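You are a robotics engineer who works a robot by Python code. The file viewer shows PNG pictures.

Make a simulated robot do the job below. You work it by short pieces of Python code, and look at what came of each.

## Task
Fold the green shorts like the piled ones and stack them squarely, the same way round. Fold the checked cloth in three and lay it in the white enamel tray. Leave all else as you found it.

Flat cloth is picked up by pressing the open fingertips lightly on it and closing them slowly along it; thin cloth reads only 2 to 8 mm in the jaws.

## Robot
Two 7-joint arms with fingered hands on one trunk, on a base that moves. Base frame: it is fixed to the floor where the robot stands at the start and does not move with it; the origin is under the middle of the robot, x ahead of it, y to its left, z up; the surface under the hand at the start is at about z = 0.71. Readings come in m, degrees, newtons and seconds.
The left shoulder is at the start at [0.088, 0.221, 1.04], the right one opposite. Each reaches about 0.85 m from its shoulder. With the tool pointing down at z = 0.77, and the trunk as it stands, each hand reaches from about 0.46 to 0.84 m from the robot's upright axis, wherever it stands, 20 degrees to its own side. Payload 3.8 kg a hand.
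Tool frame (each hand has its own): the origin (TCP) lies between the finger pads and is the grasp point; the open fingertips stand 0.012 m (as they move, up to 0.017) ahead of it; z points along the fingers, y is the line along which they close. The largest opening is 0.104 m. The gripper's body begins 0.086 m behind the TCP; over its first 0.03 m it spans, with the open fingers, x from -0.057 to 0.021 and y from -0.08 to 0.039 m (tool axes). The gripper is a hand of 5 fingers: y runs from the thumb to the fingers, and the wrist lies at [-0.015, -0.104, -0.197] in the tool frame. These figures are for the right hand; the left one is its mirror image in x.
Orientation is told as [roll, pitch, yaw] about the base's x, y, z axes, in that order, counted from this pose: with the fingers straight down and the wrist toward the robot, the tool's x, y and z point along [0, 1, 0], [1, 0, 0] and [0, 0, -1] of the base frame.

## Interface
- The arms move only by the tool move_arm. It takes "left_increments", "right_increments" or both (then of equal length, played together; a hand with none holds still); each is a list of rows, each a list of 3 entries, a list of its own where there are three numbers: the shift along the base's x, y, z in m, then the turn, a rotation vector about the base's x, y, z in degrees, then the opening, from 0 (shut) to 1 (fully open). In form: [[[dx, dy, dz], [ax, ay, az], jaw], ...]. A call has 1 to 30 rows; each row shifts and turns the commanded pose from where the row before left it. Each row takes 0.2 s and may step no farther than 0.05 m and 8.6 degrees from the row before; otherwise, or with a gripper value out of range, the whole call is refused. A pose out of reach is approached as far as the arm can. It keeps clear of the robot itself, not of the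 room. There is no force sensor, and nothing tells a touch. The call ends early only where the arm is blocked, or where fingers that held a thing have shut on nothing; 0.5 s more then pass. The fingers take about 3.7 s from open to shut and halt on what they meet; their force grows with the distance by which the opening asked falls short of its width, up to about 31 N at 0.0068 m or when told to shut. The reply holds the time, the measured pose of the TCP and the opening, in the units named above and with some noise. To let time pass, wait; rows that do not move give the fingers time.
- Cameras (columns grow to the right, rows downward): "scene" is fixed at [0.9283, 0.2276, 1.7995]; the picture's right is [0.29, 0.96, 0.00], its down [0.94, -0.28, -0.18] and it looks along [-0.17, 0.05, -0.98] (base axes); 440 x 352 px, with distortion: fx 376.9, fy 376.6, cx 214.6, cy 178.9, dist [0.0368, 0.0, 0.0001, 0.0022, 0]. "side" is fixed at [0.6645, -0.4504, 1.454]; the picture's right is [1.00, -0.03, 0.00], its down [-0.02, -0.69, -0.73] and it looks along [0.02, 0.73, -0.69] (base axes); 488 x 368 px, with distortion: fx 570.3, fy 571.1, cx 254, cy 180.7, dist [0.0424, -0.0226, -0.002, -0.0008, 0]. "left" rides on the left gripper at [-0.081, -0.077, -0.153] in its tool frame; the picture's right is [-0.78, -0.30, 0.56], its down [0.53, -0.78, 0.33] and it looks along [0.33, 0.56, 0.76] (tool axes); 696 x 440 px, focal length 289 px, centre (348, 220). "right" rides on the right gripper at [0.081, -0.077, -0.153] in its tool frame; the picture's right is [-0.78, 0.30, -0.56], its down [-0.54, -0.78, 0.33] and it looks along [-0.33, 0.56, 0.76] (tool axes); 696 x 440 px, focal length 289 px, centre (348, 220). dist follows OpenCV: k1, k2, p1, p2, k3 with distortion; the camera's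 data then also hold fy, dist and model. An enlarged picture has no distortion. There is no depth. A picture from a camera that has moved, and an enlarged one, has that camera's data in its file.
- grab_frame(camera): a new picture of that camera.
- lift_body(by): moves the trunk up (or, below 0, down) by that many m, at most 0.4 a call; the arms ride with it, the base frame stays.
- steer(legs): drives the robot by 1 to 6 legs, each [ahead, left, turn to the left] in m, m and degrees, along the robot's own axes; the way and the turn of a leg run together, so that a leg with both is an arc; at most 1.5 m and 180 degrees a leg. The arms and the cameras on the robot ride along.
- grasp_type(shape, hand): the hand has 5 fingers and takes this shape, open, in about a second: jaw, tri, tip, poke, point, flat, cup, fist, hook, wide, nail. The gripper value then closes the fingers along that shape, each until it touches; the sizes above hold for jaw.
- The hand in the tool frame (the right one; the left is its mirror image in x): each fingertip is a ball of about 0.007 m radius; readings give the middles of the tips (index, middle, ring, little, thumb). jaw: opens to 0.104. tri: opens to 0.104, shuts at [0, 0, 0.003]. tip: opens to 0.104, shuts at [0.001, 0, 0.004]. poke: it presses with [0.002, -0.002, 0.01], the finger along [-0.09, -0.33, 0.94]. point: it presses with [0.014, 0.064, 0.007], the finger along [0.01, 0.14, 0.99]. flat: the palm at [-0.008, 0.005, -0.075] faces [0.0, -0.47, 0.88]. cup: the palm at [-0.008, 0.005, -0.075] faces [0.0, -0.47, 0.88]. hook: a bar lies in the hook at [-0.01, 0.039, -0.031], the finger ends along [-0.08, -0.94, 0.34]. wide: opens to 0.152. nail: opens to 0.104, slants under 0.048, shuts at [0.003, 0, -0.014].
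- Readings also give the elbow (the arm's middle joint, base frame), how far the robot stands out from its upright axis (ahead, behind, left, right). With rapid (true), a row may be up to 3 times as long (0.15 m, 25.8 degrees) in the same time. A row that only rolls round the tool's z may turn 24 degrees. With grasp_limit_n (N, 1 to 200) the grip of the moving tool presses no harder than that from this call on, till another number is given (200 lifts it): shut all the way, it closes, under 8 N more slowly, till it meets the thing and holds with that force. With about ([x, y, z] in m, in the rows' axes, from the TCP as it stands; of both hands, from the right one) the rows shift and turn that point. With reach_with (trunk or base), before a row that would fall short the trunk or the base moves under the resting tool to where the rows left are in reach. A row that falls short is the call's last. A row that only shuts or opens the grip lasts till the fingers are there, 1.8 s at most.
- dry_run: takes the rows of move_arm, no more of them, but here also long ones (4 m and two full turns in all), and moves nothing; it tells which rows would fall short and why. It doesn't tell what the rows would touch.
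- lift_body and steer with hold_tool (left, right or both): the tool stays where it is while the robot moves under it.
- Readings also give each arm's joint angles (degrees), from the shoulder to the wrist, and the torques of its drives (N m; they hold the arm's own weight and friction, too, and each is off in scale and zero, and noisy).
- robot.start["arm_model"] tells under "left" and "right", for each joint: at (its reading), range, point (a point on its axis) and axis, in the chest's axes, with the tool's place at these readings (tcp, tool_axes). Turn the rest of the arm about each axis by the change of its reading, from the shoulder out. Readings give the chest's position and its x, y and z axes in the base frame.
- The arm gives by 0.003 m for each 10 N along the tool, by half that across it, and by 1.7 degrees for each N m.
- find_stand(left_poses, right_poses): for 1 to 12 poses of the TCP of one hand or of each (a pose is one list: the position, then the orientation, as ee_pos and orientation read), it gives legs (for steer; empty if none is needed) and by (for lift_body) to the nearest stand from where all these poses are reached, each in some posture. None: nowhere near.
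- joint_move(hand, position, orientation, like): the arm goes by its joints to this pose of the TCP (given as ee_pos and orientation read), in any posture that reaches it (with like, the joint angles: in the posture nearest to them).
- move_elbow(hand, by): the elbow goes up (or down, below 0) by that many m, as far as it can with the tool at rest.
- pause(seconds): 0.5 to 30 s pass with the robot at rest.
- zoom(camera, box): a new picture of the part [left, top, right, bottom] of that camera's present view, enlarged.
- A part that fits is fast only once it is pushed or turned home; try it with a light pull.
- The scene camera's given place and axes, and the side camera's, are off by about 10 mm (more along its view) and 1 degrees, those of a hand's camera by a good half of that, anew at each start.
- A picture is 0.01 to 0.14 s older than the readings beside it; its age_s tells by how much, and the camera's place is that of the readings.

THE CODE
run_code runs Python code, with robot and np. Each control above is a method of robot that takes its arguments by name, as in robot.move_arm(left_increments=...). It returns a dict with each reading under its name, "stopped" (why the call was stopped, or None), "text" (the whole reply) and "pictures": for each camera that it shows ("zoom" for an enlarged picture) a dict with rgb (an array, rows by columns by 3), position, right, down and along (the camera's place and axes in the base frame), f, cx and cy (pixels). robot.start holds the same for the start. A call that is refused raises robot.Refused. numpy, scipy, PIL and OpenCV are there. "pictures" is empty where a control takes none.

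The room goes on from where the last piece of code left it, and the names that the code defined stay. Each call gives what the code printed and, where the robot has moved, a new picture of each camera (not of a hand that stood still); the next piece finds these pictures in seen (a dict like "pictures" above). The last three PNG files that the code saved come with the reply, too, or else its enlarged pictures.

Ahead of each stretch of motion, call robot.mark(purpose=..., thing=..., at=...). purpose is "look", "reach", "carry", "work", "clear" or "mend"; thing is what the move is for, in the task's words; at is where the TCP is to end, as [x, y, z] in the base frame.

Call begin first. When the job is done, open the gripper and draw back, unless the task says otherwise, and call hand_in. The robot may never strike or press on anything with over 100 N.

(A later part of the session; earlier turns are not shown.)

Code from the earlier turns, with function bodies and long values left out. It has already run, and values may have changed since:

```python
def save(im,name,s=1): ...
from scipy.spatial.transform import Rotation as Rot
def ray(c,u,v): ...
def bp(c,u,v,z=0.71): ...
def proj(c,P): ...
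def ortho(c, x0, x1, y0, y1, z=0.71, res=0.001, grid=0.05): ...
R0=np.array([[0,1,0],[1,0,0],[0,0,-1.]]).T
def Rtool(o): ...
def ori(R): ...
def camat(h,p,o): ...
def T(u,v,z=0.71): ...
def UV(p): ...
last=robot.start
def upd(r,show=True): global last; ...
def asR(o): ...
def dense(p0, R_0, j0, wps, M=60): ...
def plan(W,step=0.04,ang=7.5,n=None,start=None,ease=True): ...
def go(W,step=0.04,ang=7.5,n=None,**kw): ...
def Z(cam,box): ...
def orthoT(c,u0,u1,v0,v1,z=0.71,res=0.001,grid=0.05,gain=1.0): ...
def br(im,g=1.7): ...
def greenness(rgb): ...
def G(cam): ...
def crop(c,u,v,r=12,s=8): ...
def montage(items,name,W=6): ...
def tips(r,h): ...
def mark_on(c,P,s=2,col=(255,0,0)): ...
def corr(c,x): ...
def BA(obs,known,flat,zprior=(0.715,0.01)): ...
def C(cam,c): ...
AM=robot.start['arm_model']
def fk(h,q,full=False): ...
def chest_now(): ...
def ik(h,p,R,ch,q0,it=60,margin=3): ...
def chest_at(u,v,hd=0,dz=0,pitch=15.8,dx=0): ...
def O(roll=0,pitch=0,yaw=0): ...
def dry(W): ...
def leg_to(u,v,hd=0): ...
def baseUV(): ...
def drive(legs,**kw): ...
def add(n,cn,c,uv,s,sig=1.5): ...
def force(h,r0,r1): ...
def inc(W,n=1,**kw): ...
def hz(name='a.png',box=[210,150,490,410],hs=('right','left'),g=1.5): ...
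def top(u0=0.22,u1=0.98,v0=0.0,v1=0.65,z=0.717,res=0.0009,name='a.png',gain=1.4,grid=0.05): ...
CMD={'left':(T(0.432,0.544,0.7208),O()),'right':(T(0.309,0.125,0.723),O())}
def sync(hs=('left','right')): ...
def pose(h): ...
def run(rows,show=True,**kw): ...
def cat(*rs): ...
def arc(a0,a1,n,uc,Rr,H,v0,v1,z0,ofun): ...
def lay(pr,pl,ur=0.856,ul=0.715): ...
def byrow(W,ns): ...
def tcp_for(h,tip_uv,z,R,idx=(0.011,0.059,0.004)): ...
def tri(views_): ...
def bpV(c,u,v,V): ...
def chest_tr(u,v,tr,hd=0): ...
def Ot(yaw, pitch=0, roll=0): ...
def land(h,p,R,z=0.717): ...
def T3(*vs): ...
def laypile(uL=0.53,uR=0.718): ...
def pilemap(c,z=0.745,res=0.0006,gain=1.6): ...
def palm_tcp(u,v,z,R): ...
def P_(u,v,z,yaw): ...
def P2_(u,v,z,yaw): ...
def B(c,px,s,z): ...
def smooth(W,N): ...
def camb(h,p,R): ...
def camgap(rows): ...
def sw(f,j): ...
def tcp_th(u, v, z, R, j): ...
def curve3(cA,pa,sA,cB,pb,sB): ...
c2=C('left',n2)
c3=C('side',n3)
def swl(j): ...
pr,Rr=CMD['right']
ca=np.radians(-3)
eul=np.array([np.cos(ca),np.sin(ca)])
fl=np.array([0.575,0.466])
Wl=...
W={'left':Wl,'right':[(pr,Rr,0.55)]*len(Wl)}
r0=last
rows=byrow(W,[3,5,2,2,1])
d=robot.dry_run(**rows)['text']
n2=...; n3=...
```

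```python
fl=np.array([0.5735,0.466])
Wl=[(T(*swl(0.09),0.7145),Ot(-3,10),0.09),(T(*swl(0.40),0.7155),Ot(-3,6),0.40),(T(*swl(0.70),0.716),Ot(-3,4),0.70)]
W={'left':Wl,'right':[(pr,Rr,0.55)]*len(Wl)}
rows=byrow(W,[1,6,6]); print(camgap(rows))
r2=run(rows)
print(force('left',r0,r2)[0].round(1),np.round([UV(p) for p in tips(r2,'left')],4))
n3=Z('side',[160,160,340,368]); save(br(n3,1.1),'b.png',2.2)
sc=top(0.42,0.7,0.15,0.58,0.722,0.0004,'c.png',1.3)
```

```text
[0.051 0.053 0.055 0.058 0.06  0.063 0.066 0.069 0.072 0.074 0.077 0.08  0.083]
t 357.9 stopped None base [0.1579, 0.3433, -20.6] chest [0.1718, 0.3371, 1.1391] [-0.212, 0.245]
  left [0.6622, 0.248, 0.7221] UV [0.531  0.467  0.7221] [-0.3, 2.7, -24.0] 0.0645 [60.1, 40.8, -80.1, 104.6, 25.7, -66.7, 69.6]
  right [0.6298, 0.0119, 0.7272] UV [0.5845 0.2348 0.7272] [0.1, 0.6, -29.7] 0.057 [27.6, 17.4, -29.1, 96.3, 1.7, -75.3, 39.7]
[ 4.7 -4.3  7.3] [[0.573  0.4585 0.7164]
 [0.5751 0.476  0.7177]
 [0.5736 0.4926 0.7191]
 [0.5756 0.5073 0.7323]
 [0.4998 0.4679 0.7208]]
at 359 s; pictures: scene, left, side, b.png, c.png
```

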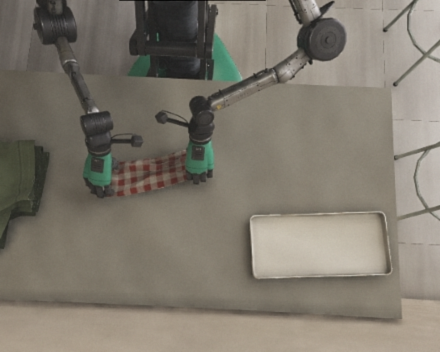

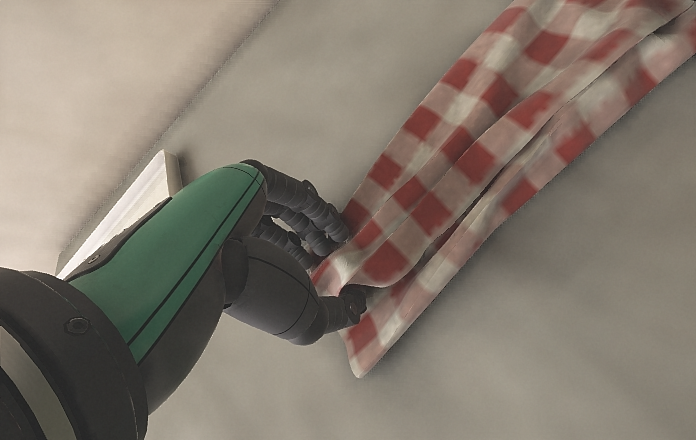

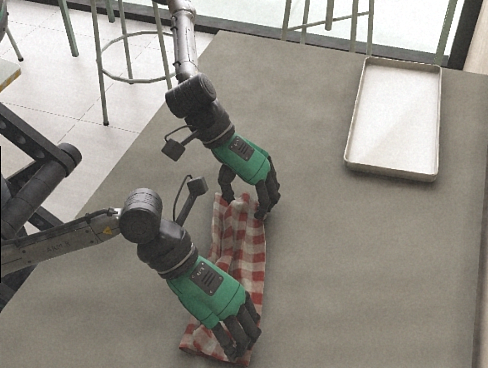

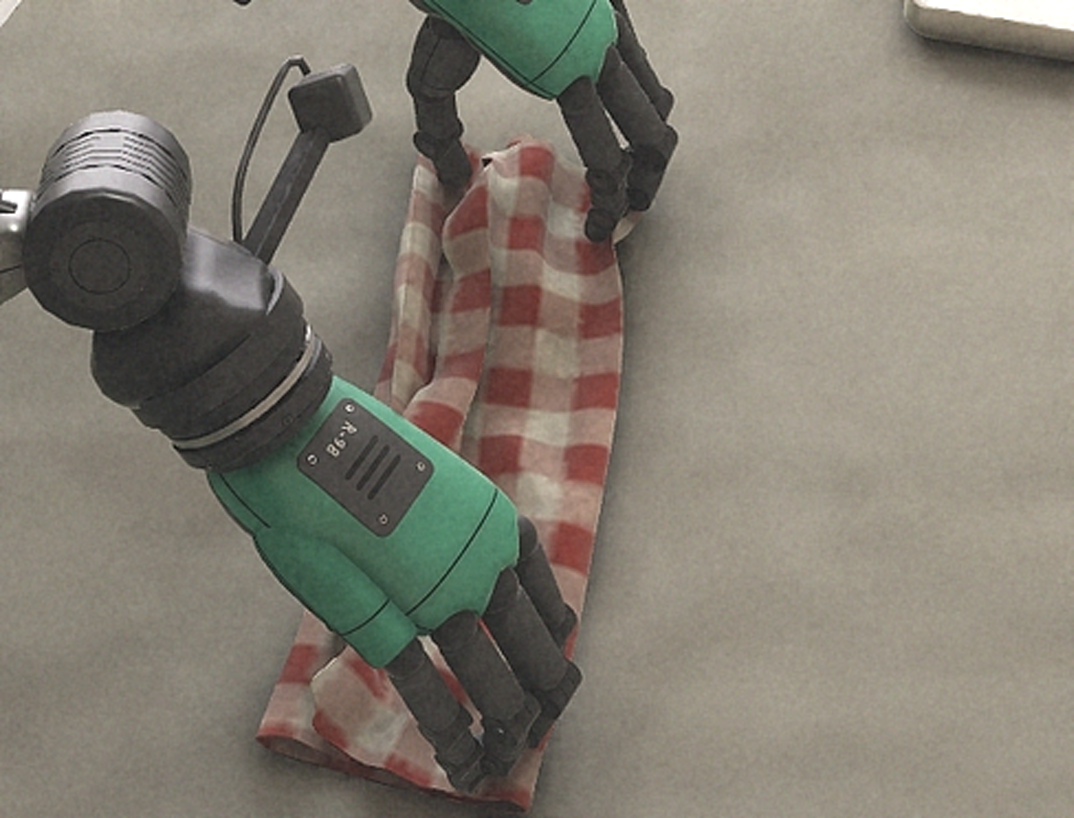

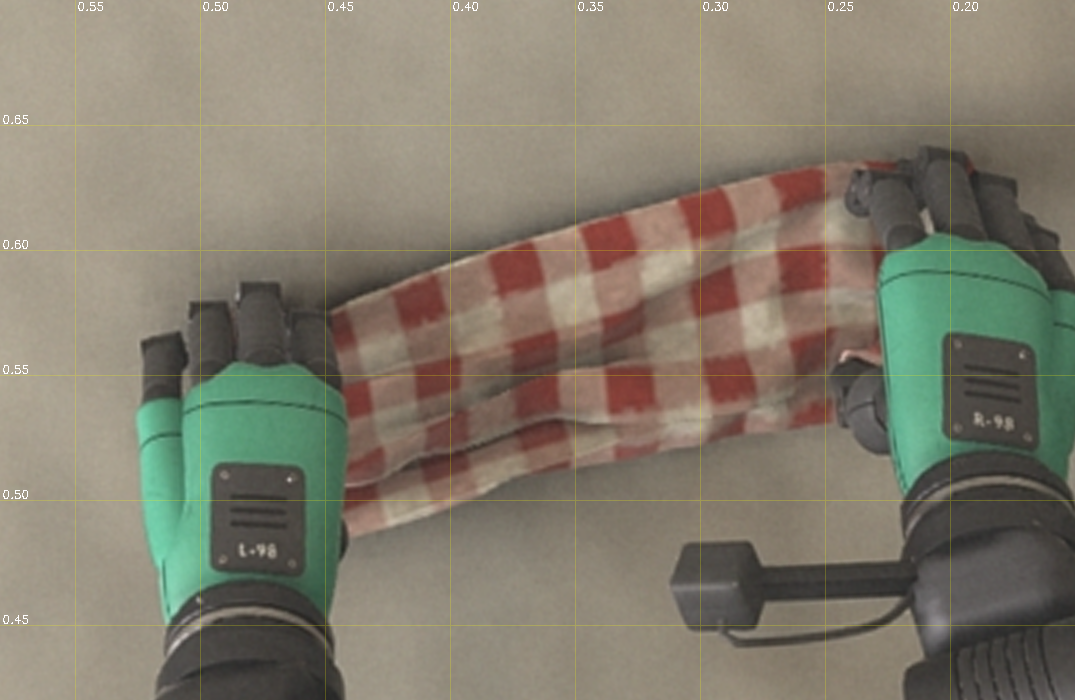

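```python
n2=Z('left',[280,150,500,400]); save(br(n2,1.2),'a.png',1.6)
n3=Z('side',[200,180,290,270]); save(br(n3,1.1),'b.png',2)
print(last['left_fingertips'])
```

```text
[[-0.0061, 0.0427, 0.0037], [0.0115, 0.0437, 0.0023], [0.028, 0.0412, 0.0009], [0.0427, 0.0418, -0.0124], [-0.0008, -0.0311, 0.0028]]
at 359 s; pictures: a.png, b.png
```

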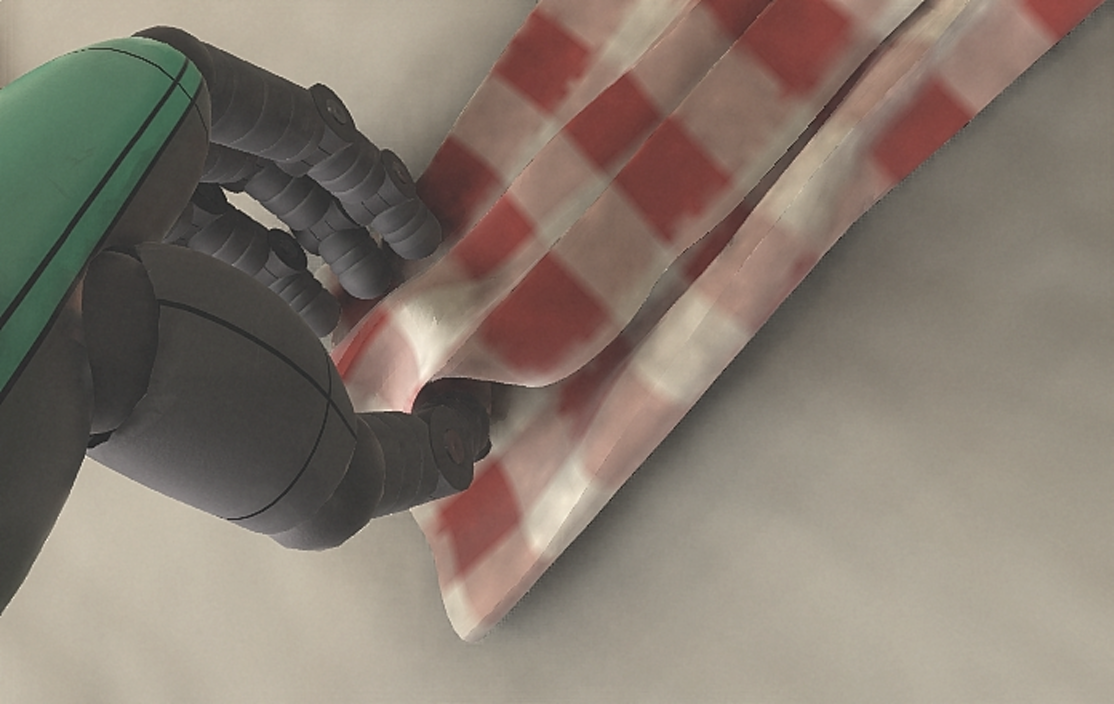

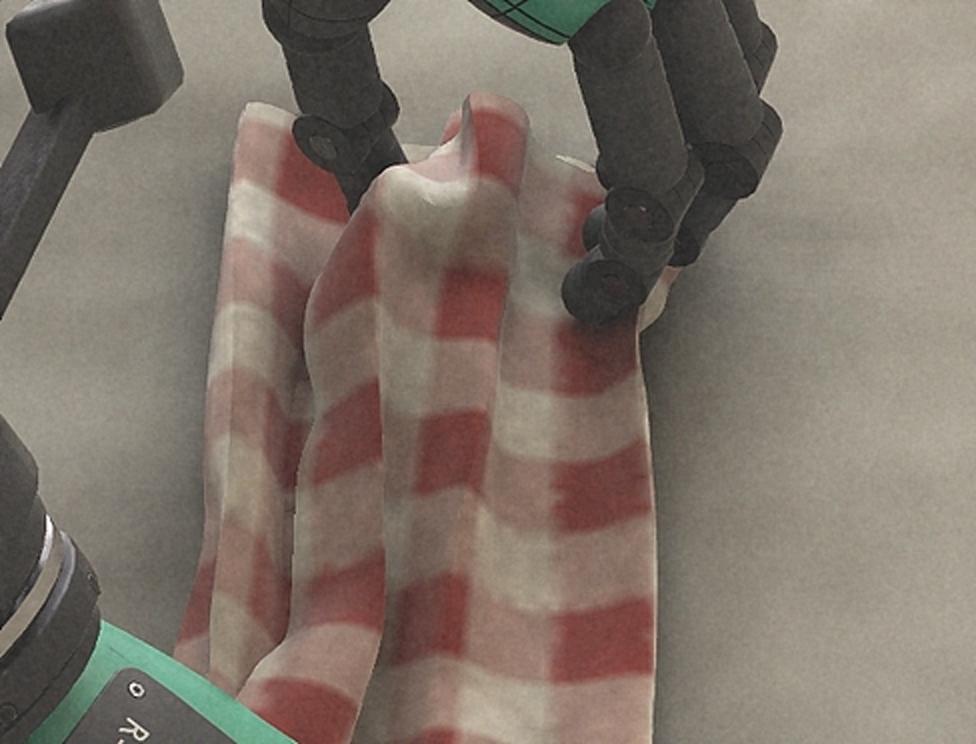

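```python
robot.mark(purpose='clear',thing='checked cloth',at=T(0.53,0.49,0.79).tolist())
W={'left':[(T(0.524,0.467,0.728),Ot(-3,9),0.80),(T(0.519,0.468,0.748),Ot(-4,8),0.82),(T(0.522,0.485,0.79),Ot(-25,4),0.66)],
   'right':[(T(0.578,0.236,0.733),Ot(-9,7),0.68),(T(0.571,0.235,0.753),Ot(-7,7),0.72),(T(0.575,0.215,0.795),Ot(15,4),0.62)]}
rows=byrow(W,[3,2,5]); d=robot.dry_run(**rows)['text']; print(d[:60],camgap(rows))
r2=run(rows)
n3=Z('side',[160,160,340,368]); save(br(n3,1.1),'b.png',2.2)
sc=top(0.42,0.7,0.15,0.58,0.722,0.0004,'c.png',1.3)
```

```text
every row is in reach
left fingertips at the last pose, as n [0.083 0.084 0.084 0.085 0.087 0.099 0.114 0.131 0.15  0.17 ]
t 361.6 stopped None base [0.1578, 0.3434, -20.6] chest [0.1733, 0.3364, 1.138] [-0.212, 0.245]
  left [0.6593, 0.2685, 0.7902] UV [0.521  0.4851 0.7902] [0.2, 3.7, -45.9] 0.072 [67.7, 51.5, -78.1, 113.2, 45.4, -59.4, 42.2]
  right [0.6151, -0.0037, 0.7929] UV [0.5763 0.215  0.7929] [-0.2, 3.9, -5.9] 0.0658 [32.0, 25.4, -23.6, 103.1, 26.2, -80.3, 13.2]
at 362 s; pictures: scene, right, left, side, b.png, c.png
```

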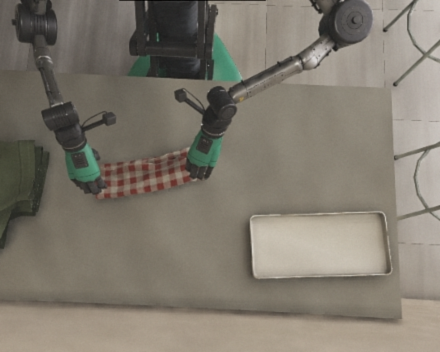

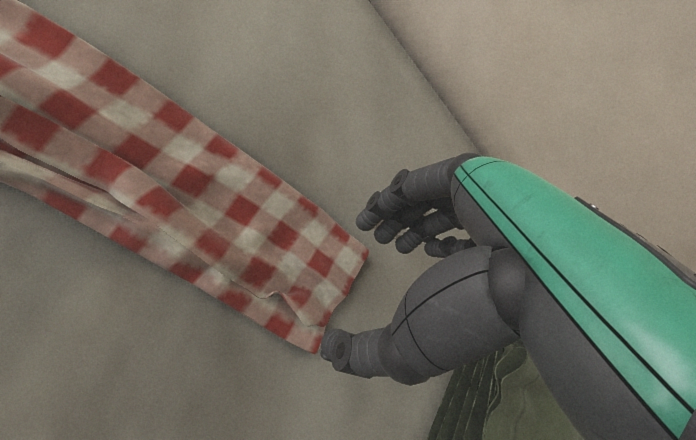

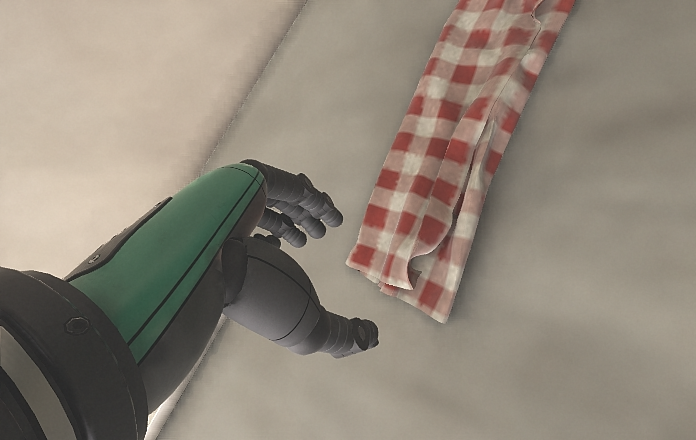

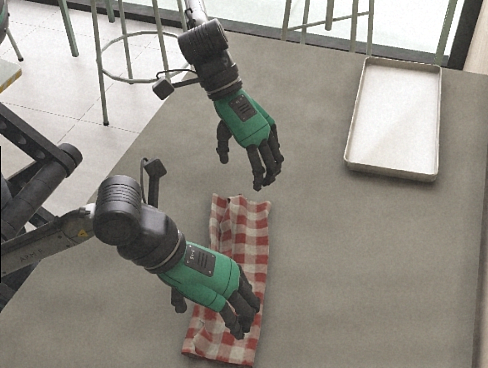

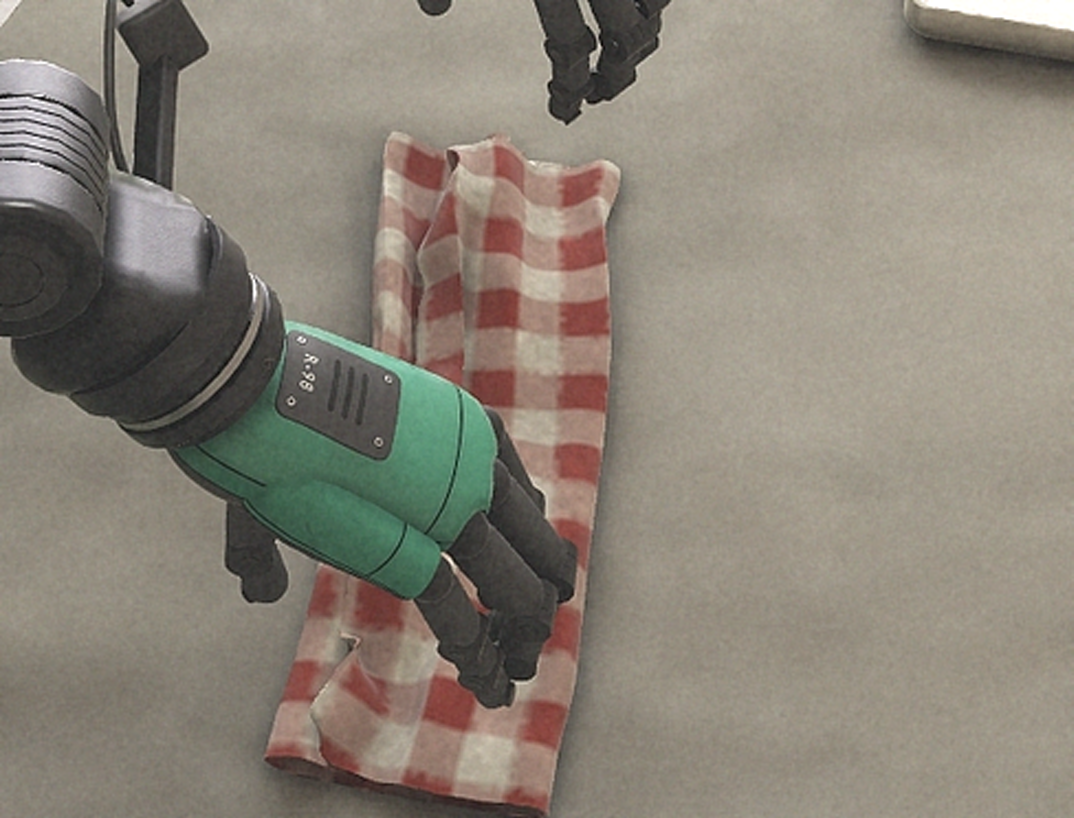

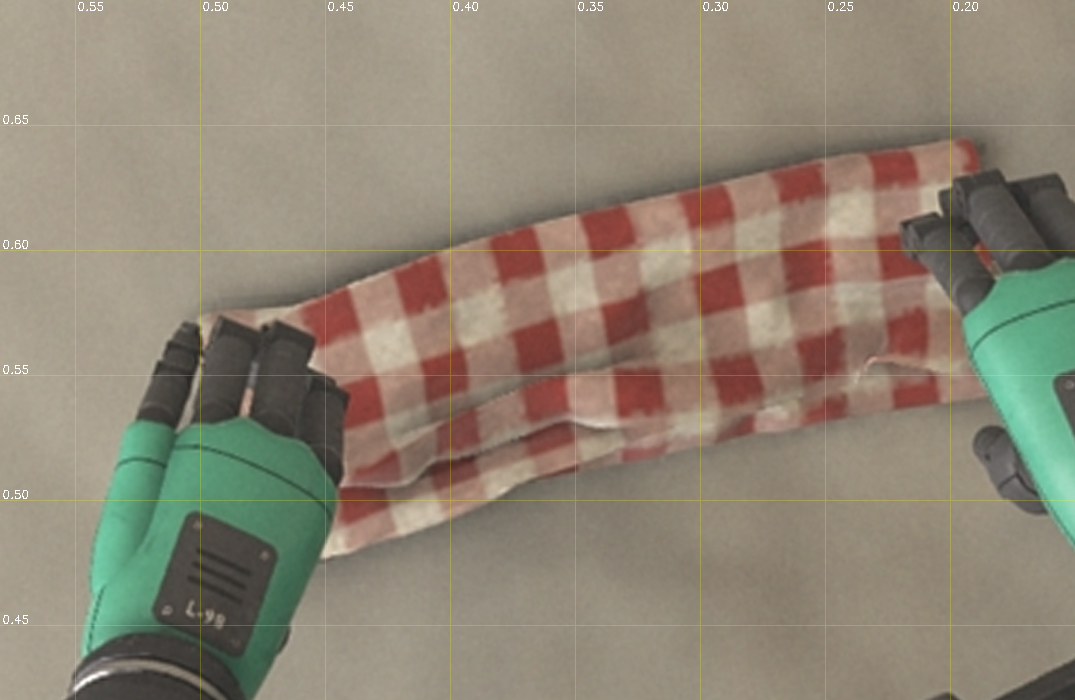

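```python
sc=top(0.6,0.88,0.58,1.08,0.738,0.0005,'c.png',1.0,0.02)
save(orthoT(C('left',G('left')),0.44,0.60,0.40,0.54,z=0.718,res=0.00025,grid=0.02,gain=1.1),'a.png')
save(orthoT(C('right',G('right')),0.51,0.67,0.14,0.28,z=0.718,res=0.00025,grid=0.02,gain=1.4),'b.png')
```

```text
at 362 s; pictures: c.png, a.png, b.png
```

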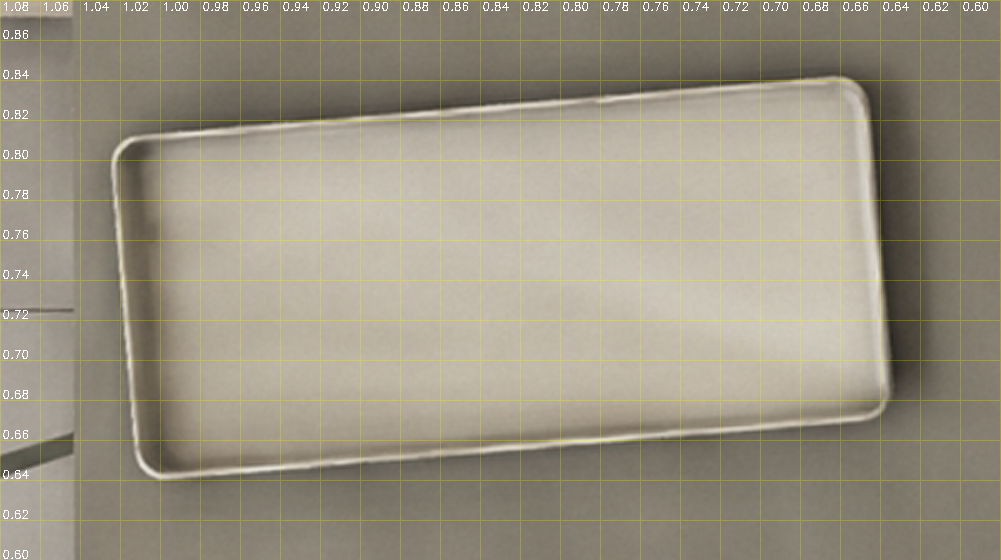

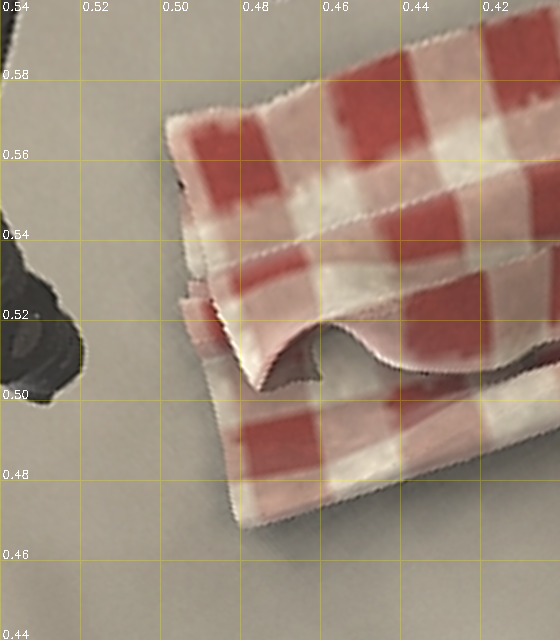

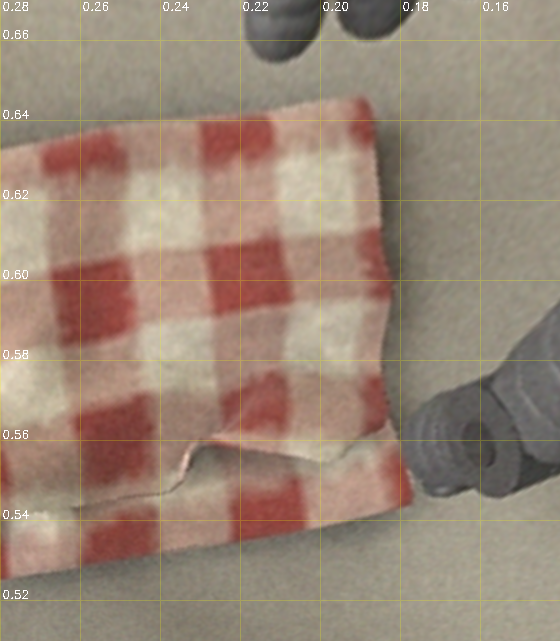

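```python
def ori(R): return Rot.from_matrix(R@R0.T).as_euler('xyz',degrees=True).tolist()
for yl,yr in[(-78,98),(-65,85),(-50,70)]:
    W={'left':[(T(0.515,0.468,0.775),Ot(yl,-2),0.42),(T(0.515,0.468,0.718),Ot(yl,-2),0.42)],'right':[(T(0.588,0.206,0.78),Ot(yr,-2),0.42),(T(0.588,0.206,0.724),Ot(yr,-2),0.42)]}
    print(yl,yr,robot.dry_run(**plan(W))['text'][:250].split('fingertips')[0])
ql=np.array(last['left_joint angles']); qr=np.array(last['right_joint angles'])
print(AM['left']['range'],AM['right']['range'])
for tr in(0.08,0,-0.05,-0.1):
  for yl,yr in[(-86,90),(-73,77),(-58,62)]:
    for bv in(0.83,):
        ch=chest_tr(0.03,bv,tr)
        a=ik('left',T(0.73,0.963,0.72),Ot(yl,-2),ch,ql); b=ik('right',T(0.752,0.697,0.725),Ot(yr,-2),ch,qr)
        print(tr,yl,yr,round(a[1],3),a[0].round(),UV(a[2]).round(2),'|',round(b[1],3),b[0].round(),UV(b[2]).round(2))
```

```text
-78 98 every row is in reach
left 
-65 85 every row is in reach
left 
-50 70 every row is in reach
left 
[[-66.0, 170.0], [-23.0, 147.0], [-147.0, 147.0], [2.0, 144.0], [-164.0, 164.0], [-115.0, 115.0], [-172.0, 172.0]] [[-66.0, 170.0], [-23.0, 147.0], [-147.0, 147.0], [2.0, 144.0], [-164.0, 164.0], [-115.0, 115.0], [-172.0, 172.0]]
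0.08 -86 90 0.085 [ 76.   4. -71.   5. 112. -71. -99.] [0.34 1.09 1.03] | 0.108 [  77.    2.  -35.    5.   70.  -75. -101.] [0.34 0.59 1.02]
0.08 -73 77 0.058 [ 72.  15. -72.  28. 110. -58. -79.] [0.35 1.05 1.04] | 0.089 [ 76.   2. -34.   5.  71. -67. -91.] [0.34 0.59 1.01]
0.08 -58 62 0.038 [ 71.  13. -70.  25. 105. -50. -66.] [0.35 1.04 1.04] | 0.062 [ 66.   8. -37.  26.  70. -60. -68.] [0.35 0.62 1.05]
0 -86 90 0.017 [ 93.   5. -70.   5. 109. -79. -94.] [0.39 1.1  0.97] | 0.043 [ 92.   4. -33.   7.  71. -83. -95.] [0.39 0.58 0.95]
0 -73 77 0.0 [ 88.  18. -69.  33. 105. -67. -70.] [0.39 1.12 0.96] | 0.021 [ 92.   3. -31.   5.  70. -75. -86.] [0.39 0.58 0.95]
0 -58 62 0.0 [ 84.  27. -70.  52.  96. -55. -46.] [0.37 1.16 0.95] | 0.0 [ 79.  10. -28.  33.  62. -71. -61.] [0.38 0.57 0.93]
-0.05 -86 90 0.0 [ 96.  22. -67.  41. 105. -79. -74.] [0.41 1.14 0.92] | 0.009 [ 97.   8. -31.  20.  71. -90. -86.] [0.43 0.61 0.97]
-0.05 -73 77 0.0 [ 93.  30. -67.  56. 101. -69. -56.] [0.4  1.17 0.91] | 0.0 [ 88.  12. -28.  38.  67. -86. -68.] [0.41 0.56 0.89]
-0.05 -58 62 0.0 [ 91.  35. -68.  68.  92. -60. -34.] [0.38 1.2  0.9 ] | 0.0 [ 79.  16. -26.  55.  61. -81. -48.] [0.39 0.54 0.85]
-0.1 -86 90 0.0 [103.  30. -64.  57. 104. -82. -63.] [0.43 1.18 0.87] | 0.0 [ 97.  13. -28.  41.  71. -98. -73.] [0.45 0.56 0.85]
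-0.1 -73 77 0.0 [100.  36. -63.  68.  99. -73. -47.] [0.41 1.2  0.86] | 0.0 [ 90.  16. -25.  55.  68. -94. -57.] [0.43 0.54 0.81]
-0.1 -58 62 0.0 [ 98.  40. -63.  78.  90. -66. -27.] [0.4  1.22 0.86] | 0.0 [ 84.  18. -23.  68.  61. -89. -40.] [0.42 0.53 0.79]
at 362 s; pictures: scene, side
```

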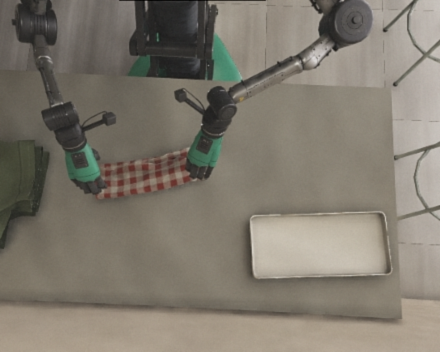

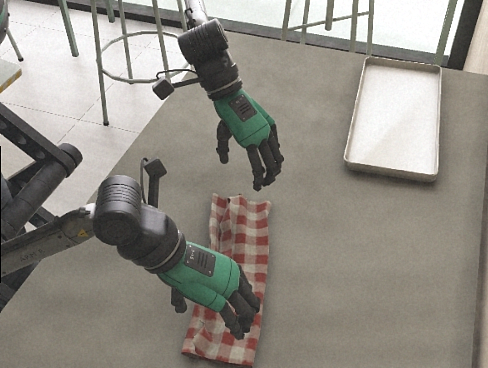

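```python
def fdir(y): return np.array([np.cos(np.radians(y)),np.sin(np.radians(y))])
yl,yr=-70,88
pl=np.array([0.5245,0.467]); pq=np.array([0.588,0.2085])
robot.mark(purpose='reach',thing='checked cloth',at=T(*pl,0.716).tolist())
r0=last
W={'left':[(T(*pl,0.765),Ot(yl,-4.5),0.42),(T(*pl,0.738),Ot(yl,-4.5),0.42)],'right':[(T(*pq,0.77),Ot(yr,-4.5),0.42),(T(*pq,0.744),Ot(yr,-4.5),0.42)]}
rows=byrow(W,[10,2]); d=robot.dry_run(**rows)['text']; print(d[:60],camgap(rows))
if 'every row' in d:
    r1=run(rows)
    for h in('left','right'): print(h,np.round([UV(p) for p in tips(r1,h)],4))
    n1=Z('right',[200,120,480,420]); save(br(n1,1.4),'a.png',1.4)
    n2=Z('left',[220,120,500,420]); save(br(n2,1.2),'b.png',1.4)
```

```text
every row is in reach
left fingertips at the last pose, as n [0.192 0.216 0.241 0.268 0.295 0.323 0.35  0.377 0.404 0.429 0.429 0.429]
t 365.1 stopped None base [0.1578, 0.3434, -20.6] chest [0.1732, 0.3364, 1.1382] [-0.212, 0.245]
  left [0.6557, 0.2502, 0.7384] UV [0.5241 0.4667 0.7384] [-0.1, -4.5, -90.9] 0.0442 [65.4, 48.8, -80.5, 94.9, 90.4, -39.4, -36.4]
  right [0.6248, -0.0146, 0.7418] UV [0.5893 0.2082 0.7418] [0.2, -4.5, 67.3] 0.0435 [48.4, 24.3, -26.9, 62.5, 75.6, -84.3, -79.0]
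left [[0.5284 0.4371 0.7369]
 [0.5445 0.4432 0.7364]
 [0.5597 0.4482 0.7417]
 [0.5752 0.452  0.7532]
 [0.5142 0.4945 0.7335]]
right [[0.5842 0.2361 0.7395]
 [0.6015 0.2369 0.7402]
 [0.6179 0.2361 0.7443]
 [0.6326 0.2373 0.7567]
 [0.5883 0.1791 0.7363]]
at 365 s; pictures: scene, right, left, side, a.png, b.png
```

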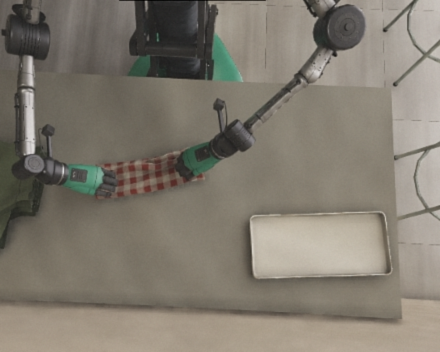

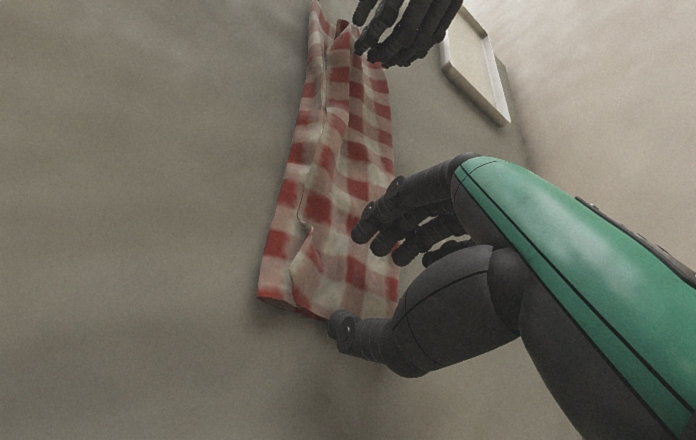

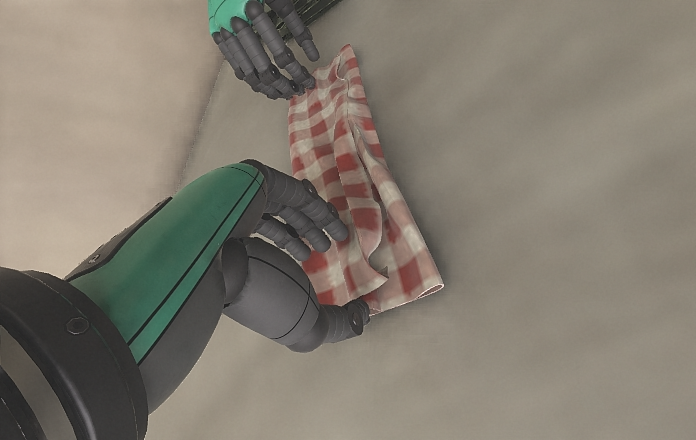

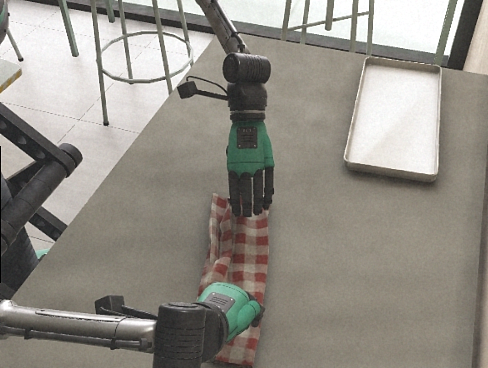

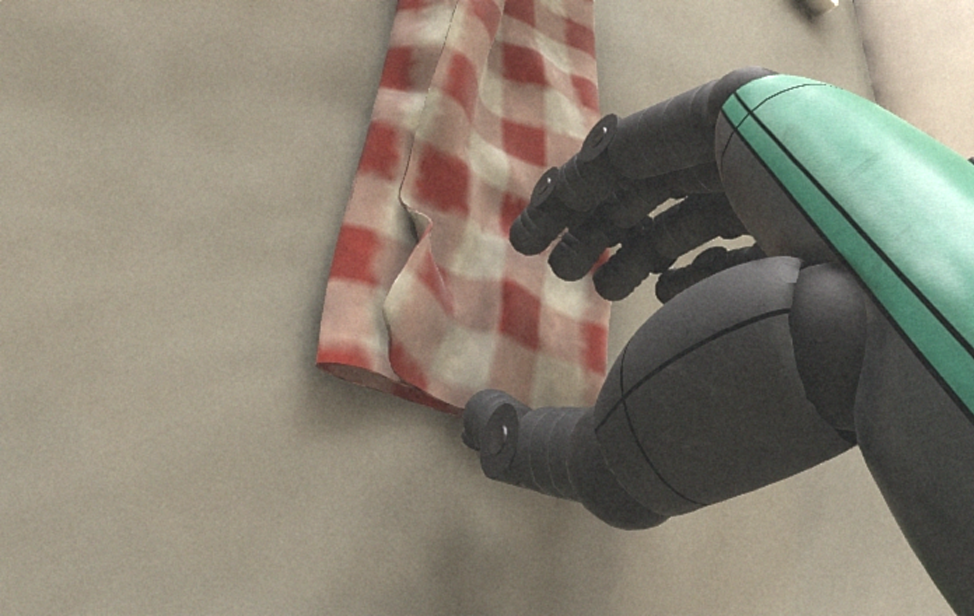

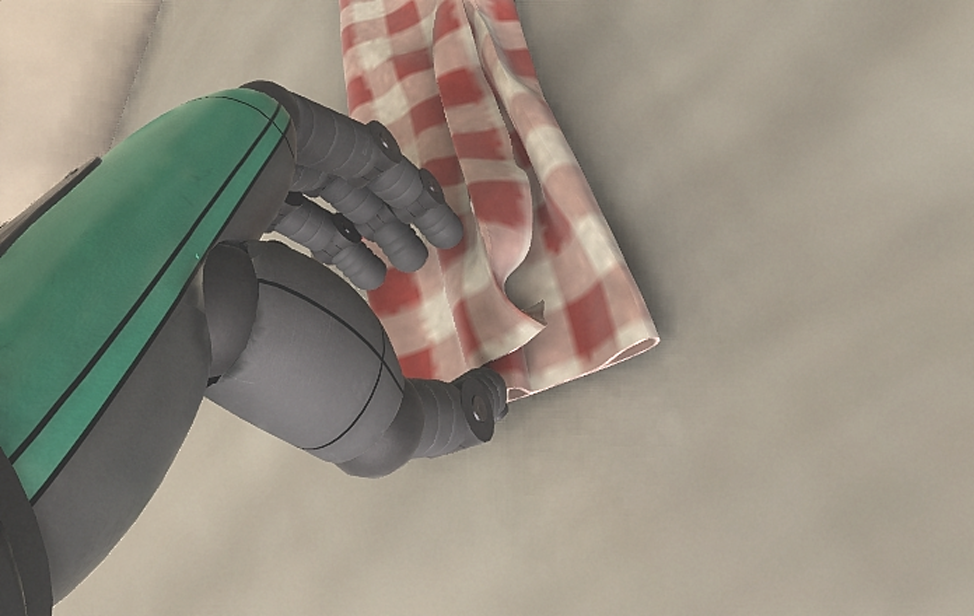

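```python
c1=C('right',n1); c2=C('left',n2)
print('L',[B(c2,p,1.4,0.713) for p in[(510,402),(560,385),(620,362)]])
print('R',[B(c1,p,1.4,0.713) for p in[(460,413),(400,398),(350,382)]])
```

```text
L [array([0.5189, 0.491 , 0.713 ]), array([0.5007, 0.4871, 0.713 ]), array([0.4806, 0.4821, 0.713 ])]
R [array([0.591 , 0.1877, 0.713 ]), array([0.5709, 0.1844, 0.713 ]), array([0.5553, 0.1827, 0.713 ])]
at 365 s; pictures: none, as the robot has not moved
```

```python
pl=np.array([0.524,0.469]); pq=np.array([0.588,0.2105])
W={'left':[(T(*pl,0.7155),Ot(yl,-4.5),0.45)],'right':[(T(*pq,0.7215),Ot(yr,-4.5),0.45)]}
r1=run(byrow(W,[3]))
for h in('left','right'): print(h,force(h,r0,r1)[0].round(1),np.round([UV(p) for p in tips(r1,h)],4))
n1=Z('right',[220,160,460,400]); save(br(n1,1.4),'a.png',1.3)
n2=Z('left',[240,160,480,400]); save(br(n2,1.2),'b.png',1.3)
```

```text
t 366.1 stopped None base [0.1577, 0.3434, -20.6] chest [0.1712, 0.3373, 1.1387] [-0.212, 0.245]
  left [0.6557, 0.2523, 0.7219] UV [0.5234 0.4687 0.7219] [0.1, -4.4, -90.8] 0.047 [63.6, 47.7, -80.5, 92.5, 90.7, -38.2, -38.7]
  right [0.6249, -0.0127, 0.7259] UV [0.5887 0.21   0.7259] [-0.1, -4.2, 67.2] 0.0467 [48.3, 23.1, -27.5, 59.7, 74.8, -82.6, -81.0]
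left [1.3 0.4 6.6] [[0.5283 0.4384 0.7197]
 [0.5441 0.4435 0.7196]
 [0.5597 0.4482 0.7239]
 [0.5751 0.4536 0.7361]
 [0.5124 0.4973 0.7162]]
right [ 2.1 -1.2  2.6] [[0.5833 0.2405 0.7235]
 [0.5996 0.2398 0.7241]
 [0.6173 0.2398 0.7286]
 [0.6312 0.2408 0.7403]
 [0.5877 0.1794 0.7205]]
at 366 s; pictures: scene, right, left, side, a.png, b.png
```

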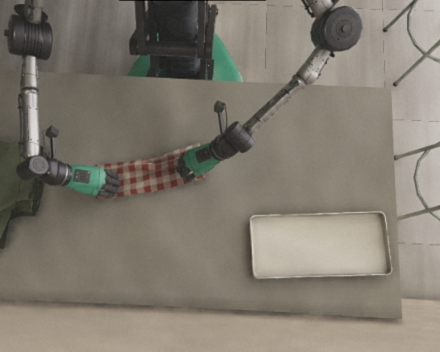

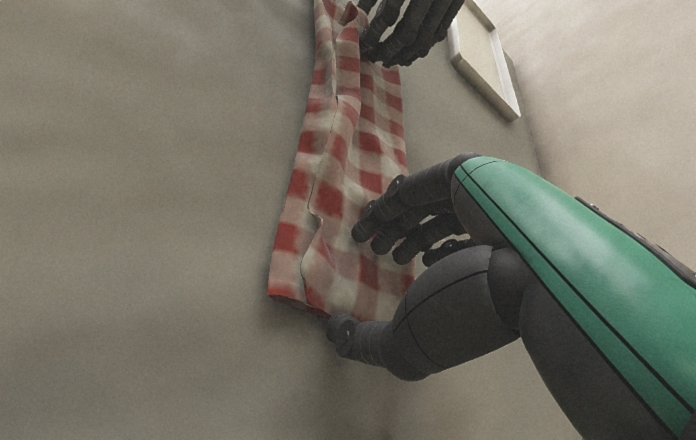

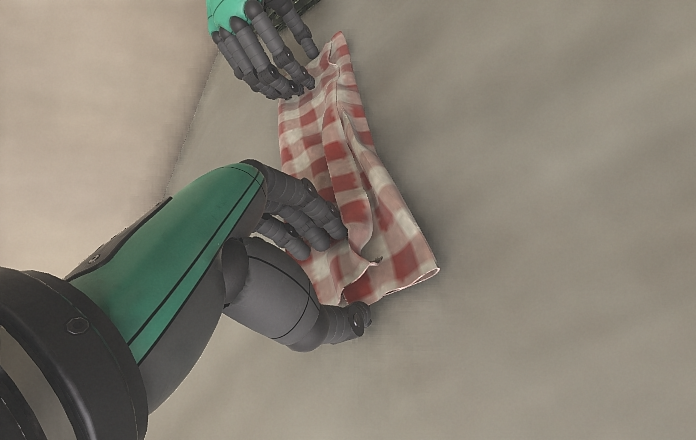

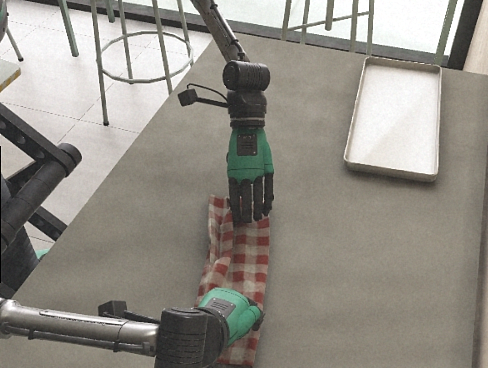

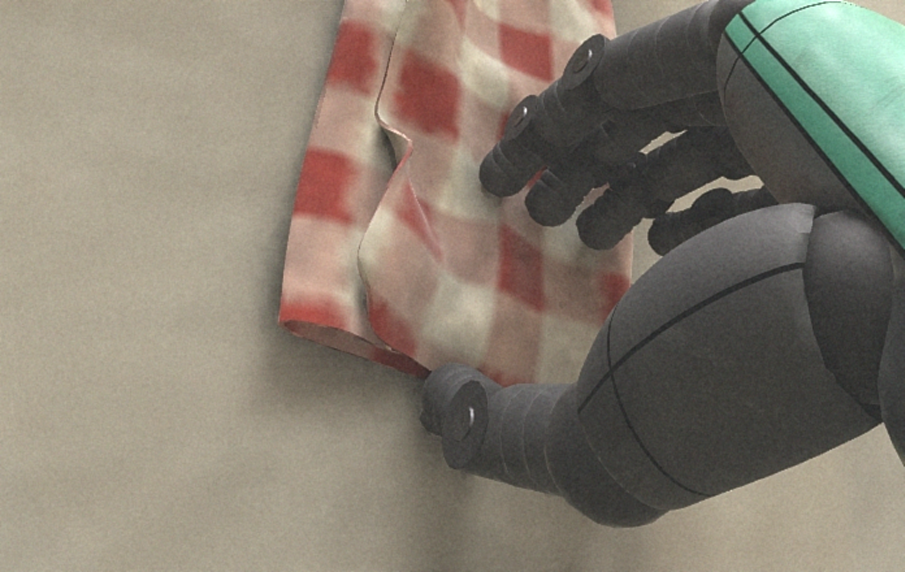

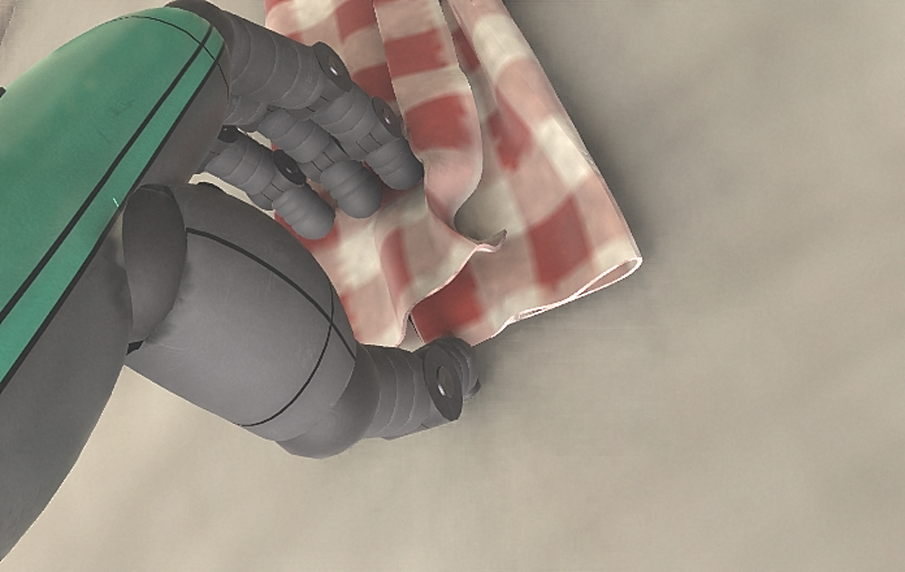

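```python
pl2=pl+fdir(yl)*0.021; pq2=pq+fdir(yr)*0.021
W={'left':[(T(*pl,0.714),Ot(yl,-4.5),0.45),(T(*pl2,0.7145),Ot(yl,-7),0.0)],'right':[(T(*pq,0.718),Ot(yr,-4.5),0.45),(T(*pq2,0.7185),Ot(yr,-7),0.0)]}
r2=run(byrow(W,[1,12]))
for h in('left','right'): print(h,force(h,r0,r2)[0].round(1),np.round(r2[h+'_fingertips'],4))
n1=Z('right',[220,160,460,400]); save(br(n1,1.4),'a.png',1.3)
n2=Z('left',[240,160,480,400]); save(br(n2,1.2),'b.png',1.3)
```

```text
t 369.4 stopped None base [0.1578, 0.3434, -20.6] chest [0.1715, 0.3371, 1.1384] [-0.212, 0.245]
  left [0.6558, 0.2319, 0.7194] UV [0.5307 0.4497 0.7194] [0.2, -7.2, -90.7] 0.007 [62.2, 45.2, -79.3, 90.4, 91.8, -36.1, -40.6]
  right [0.6338, 0.0063, 0.7226] UV [0.5903 0.231  0.7226] [-0.3, -7.3, 67.4] 0.01 [48.0, 21.0, -26.8, 58.2, 76.0, -81.4, -82.3]
left [ 3.  -0.2  2.5] [[-0.0132  0.0069  0.0024]
 [ 0.0119  0.0108  0.0027]
 [ 0.0271  0.0063 -0.0008]
 [ 0.0429  0.0093 -0.0121]
 [-0.0009 -0.0021 -0.0012]]
right [ 0.3 -1.   4. ] [[ 0.0044  0.0121  0.0026]
 [-0.011   0.0095  0.0026]
 [-0.0272  0.0089 -0.0006]
 [-0.0424  0.0105 -0.0113]
 [ 0.0015 -0.0002 -0.0006]]
at 370 s; pictures: scene, right, left, side, a.png, b.png
```

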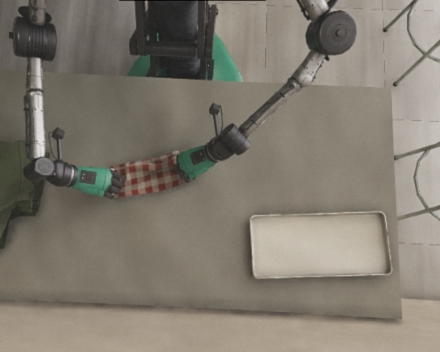

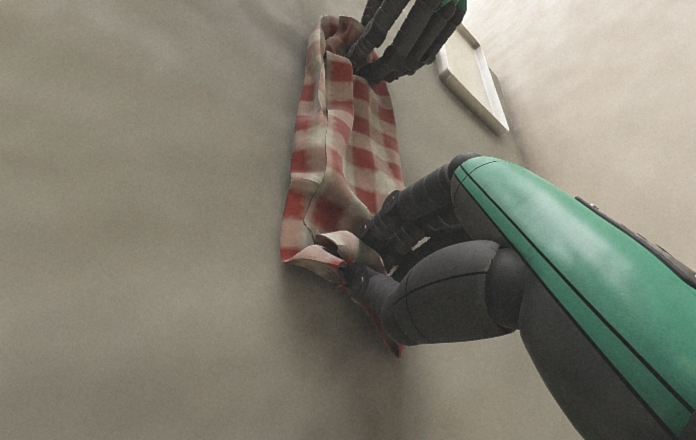

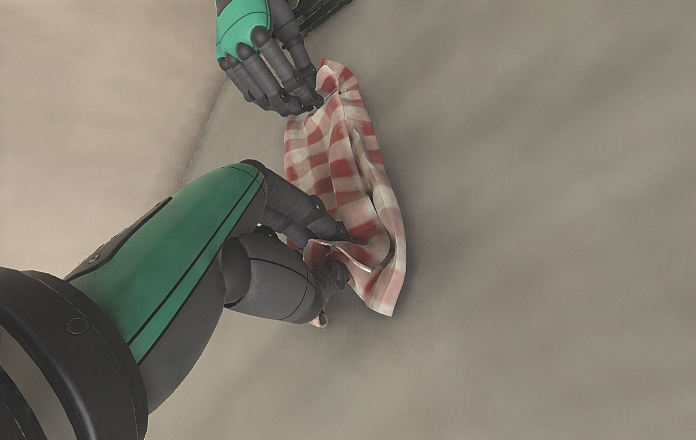

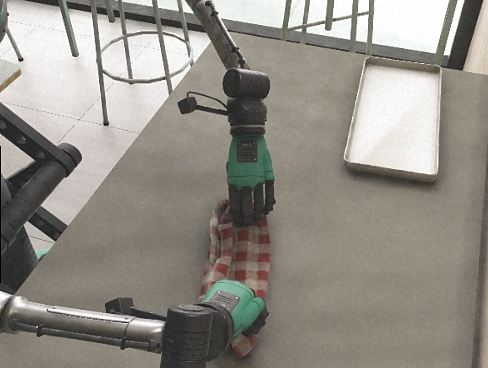

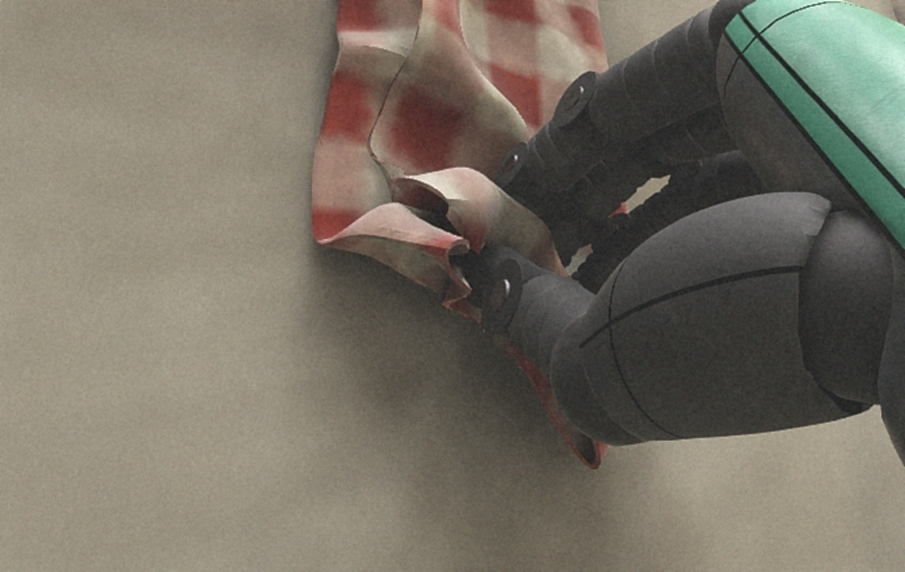

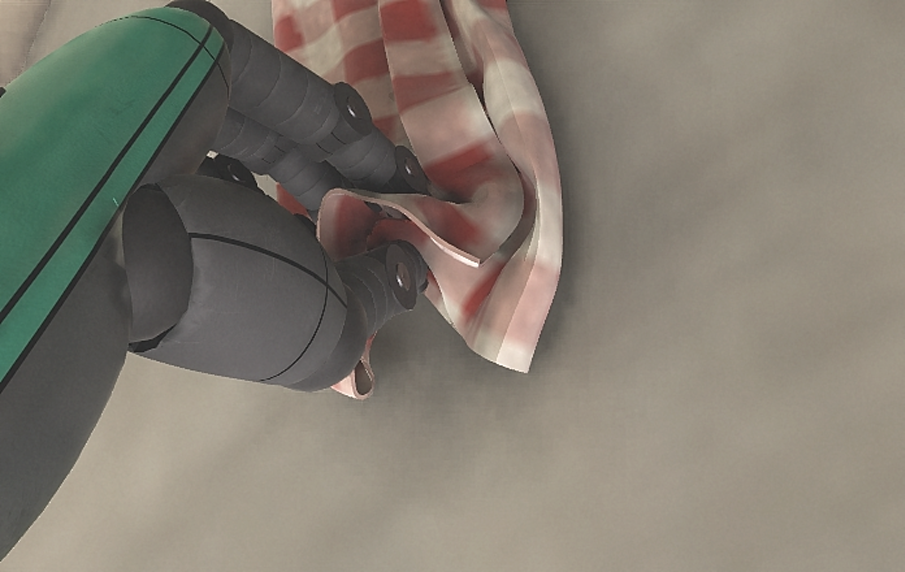

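```python
k1=Z('side',[0,60,150,260]); k2=Z('scene',[120,0,250,100])
save(br(k1,1.5),'a.png',2); save(br(k2,2.0),'b.png',2)
from PIL import Image
s0=robot.start['pictures']
im=np.hstack([np.pad(s0['scene']['rgb'],((0,16),(0,0),(0,0))),s0['side']['rgb']])
save(np.clip(im*1.5,0,255).astype(np.uint8),'c.png',1.5)
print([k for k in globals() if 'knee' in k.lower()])
```

```text
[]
at 370 s; pictures: a.png, b.png, c.png
```

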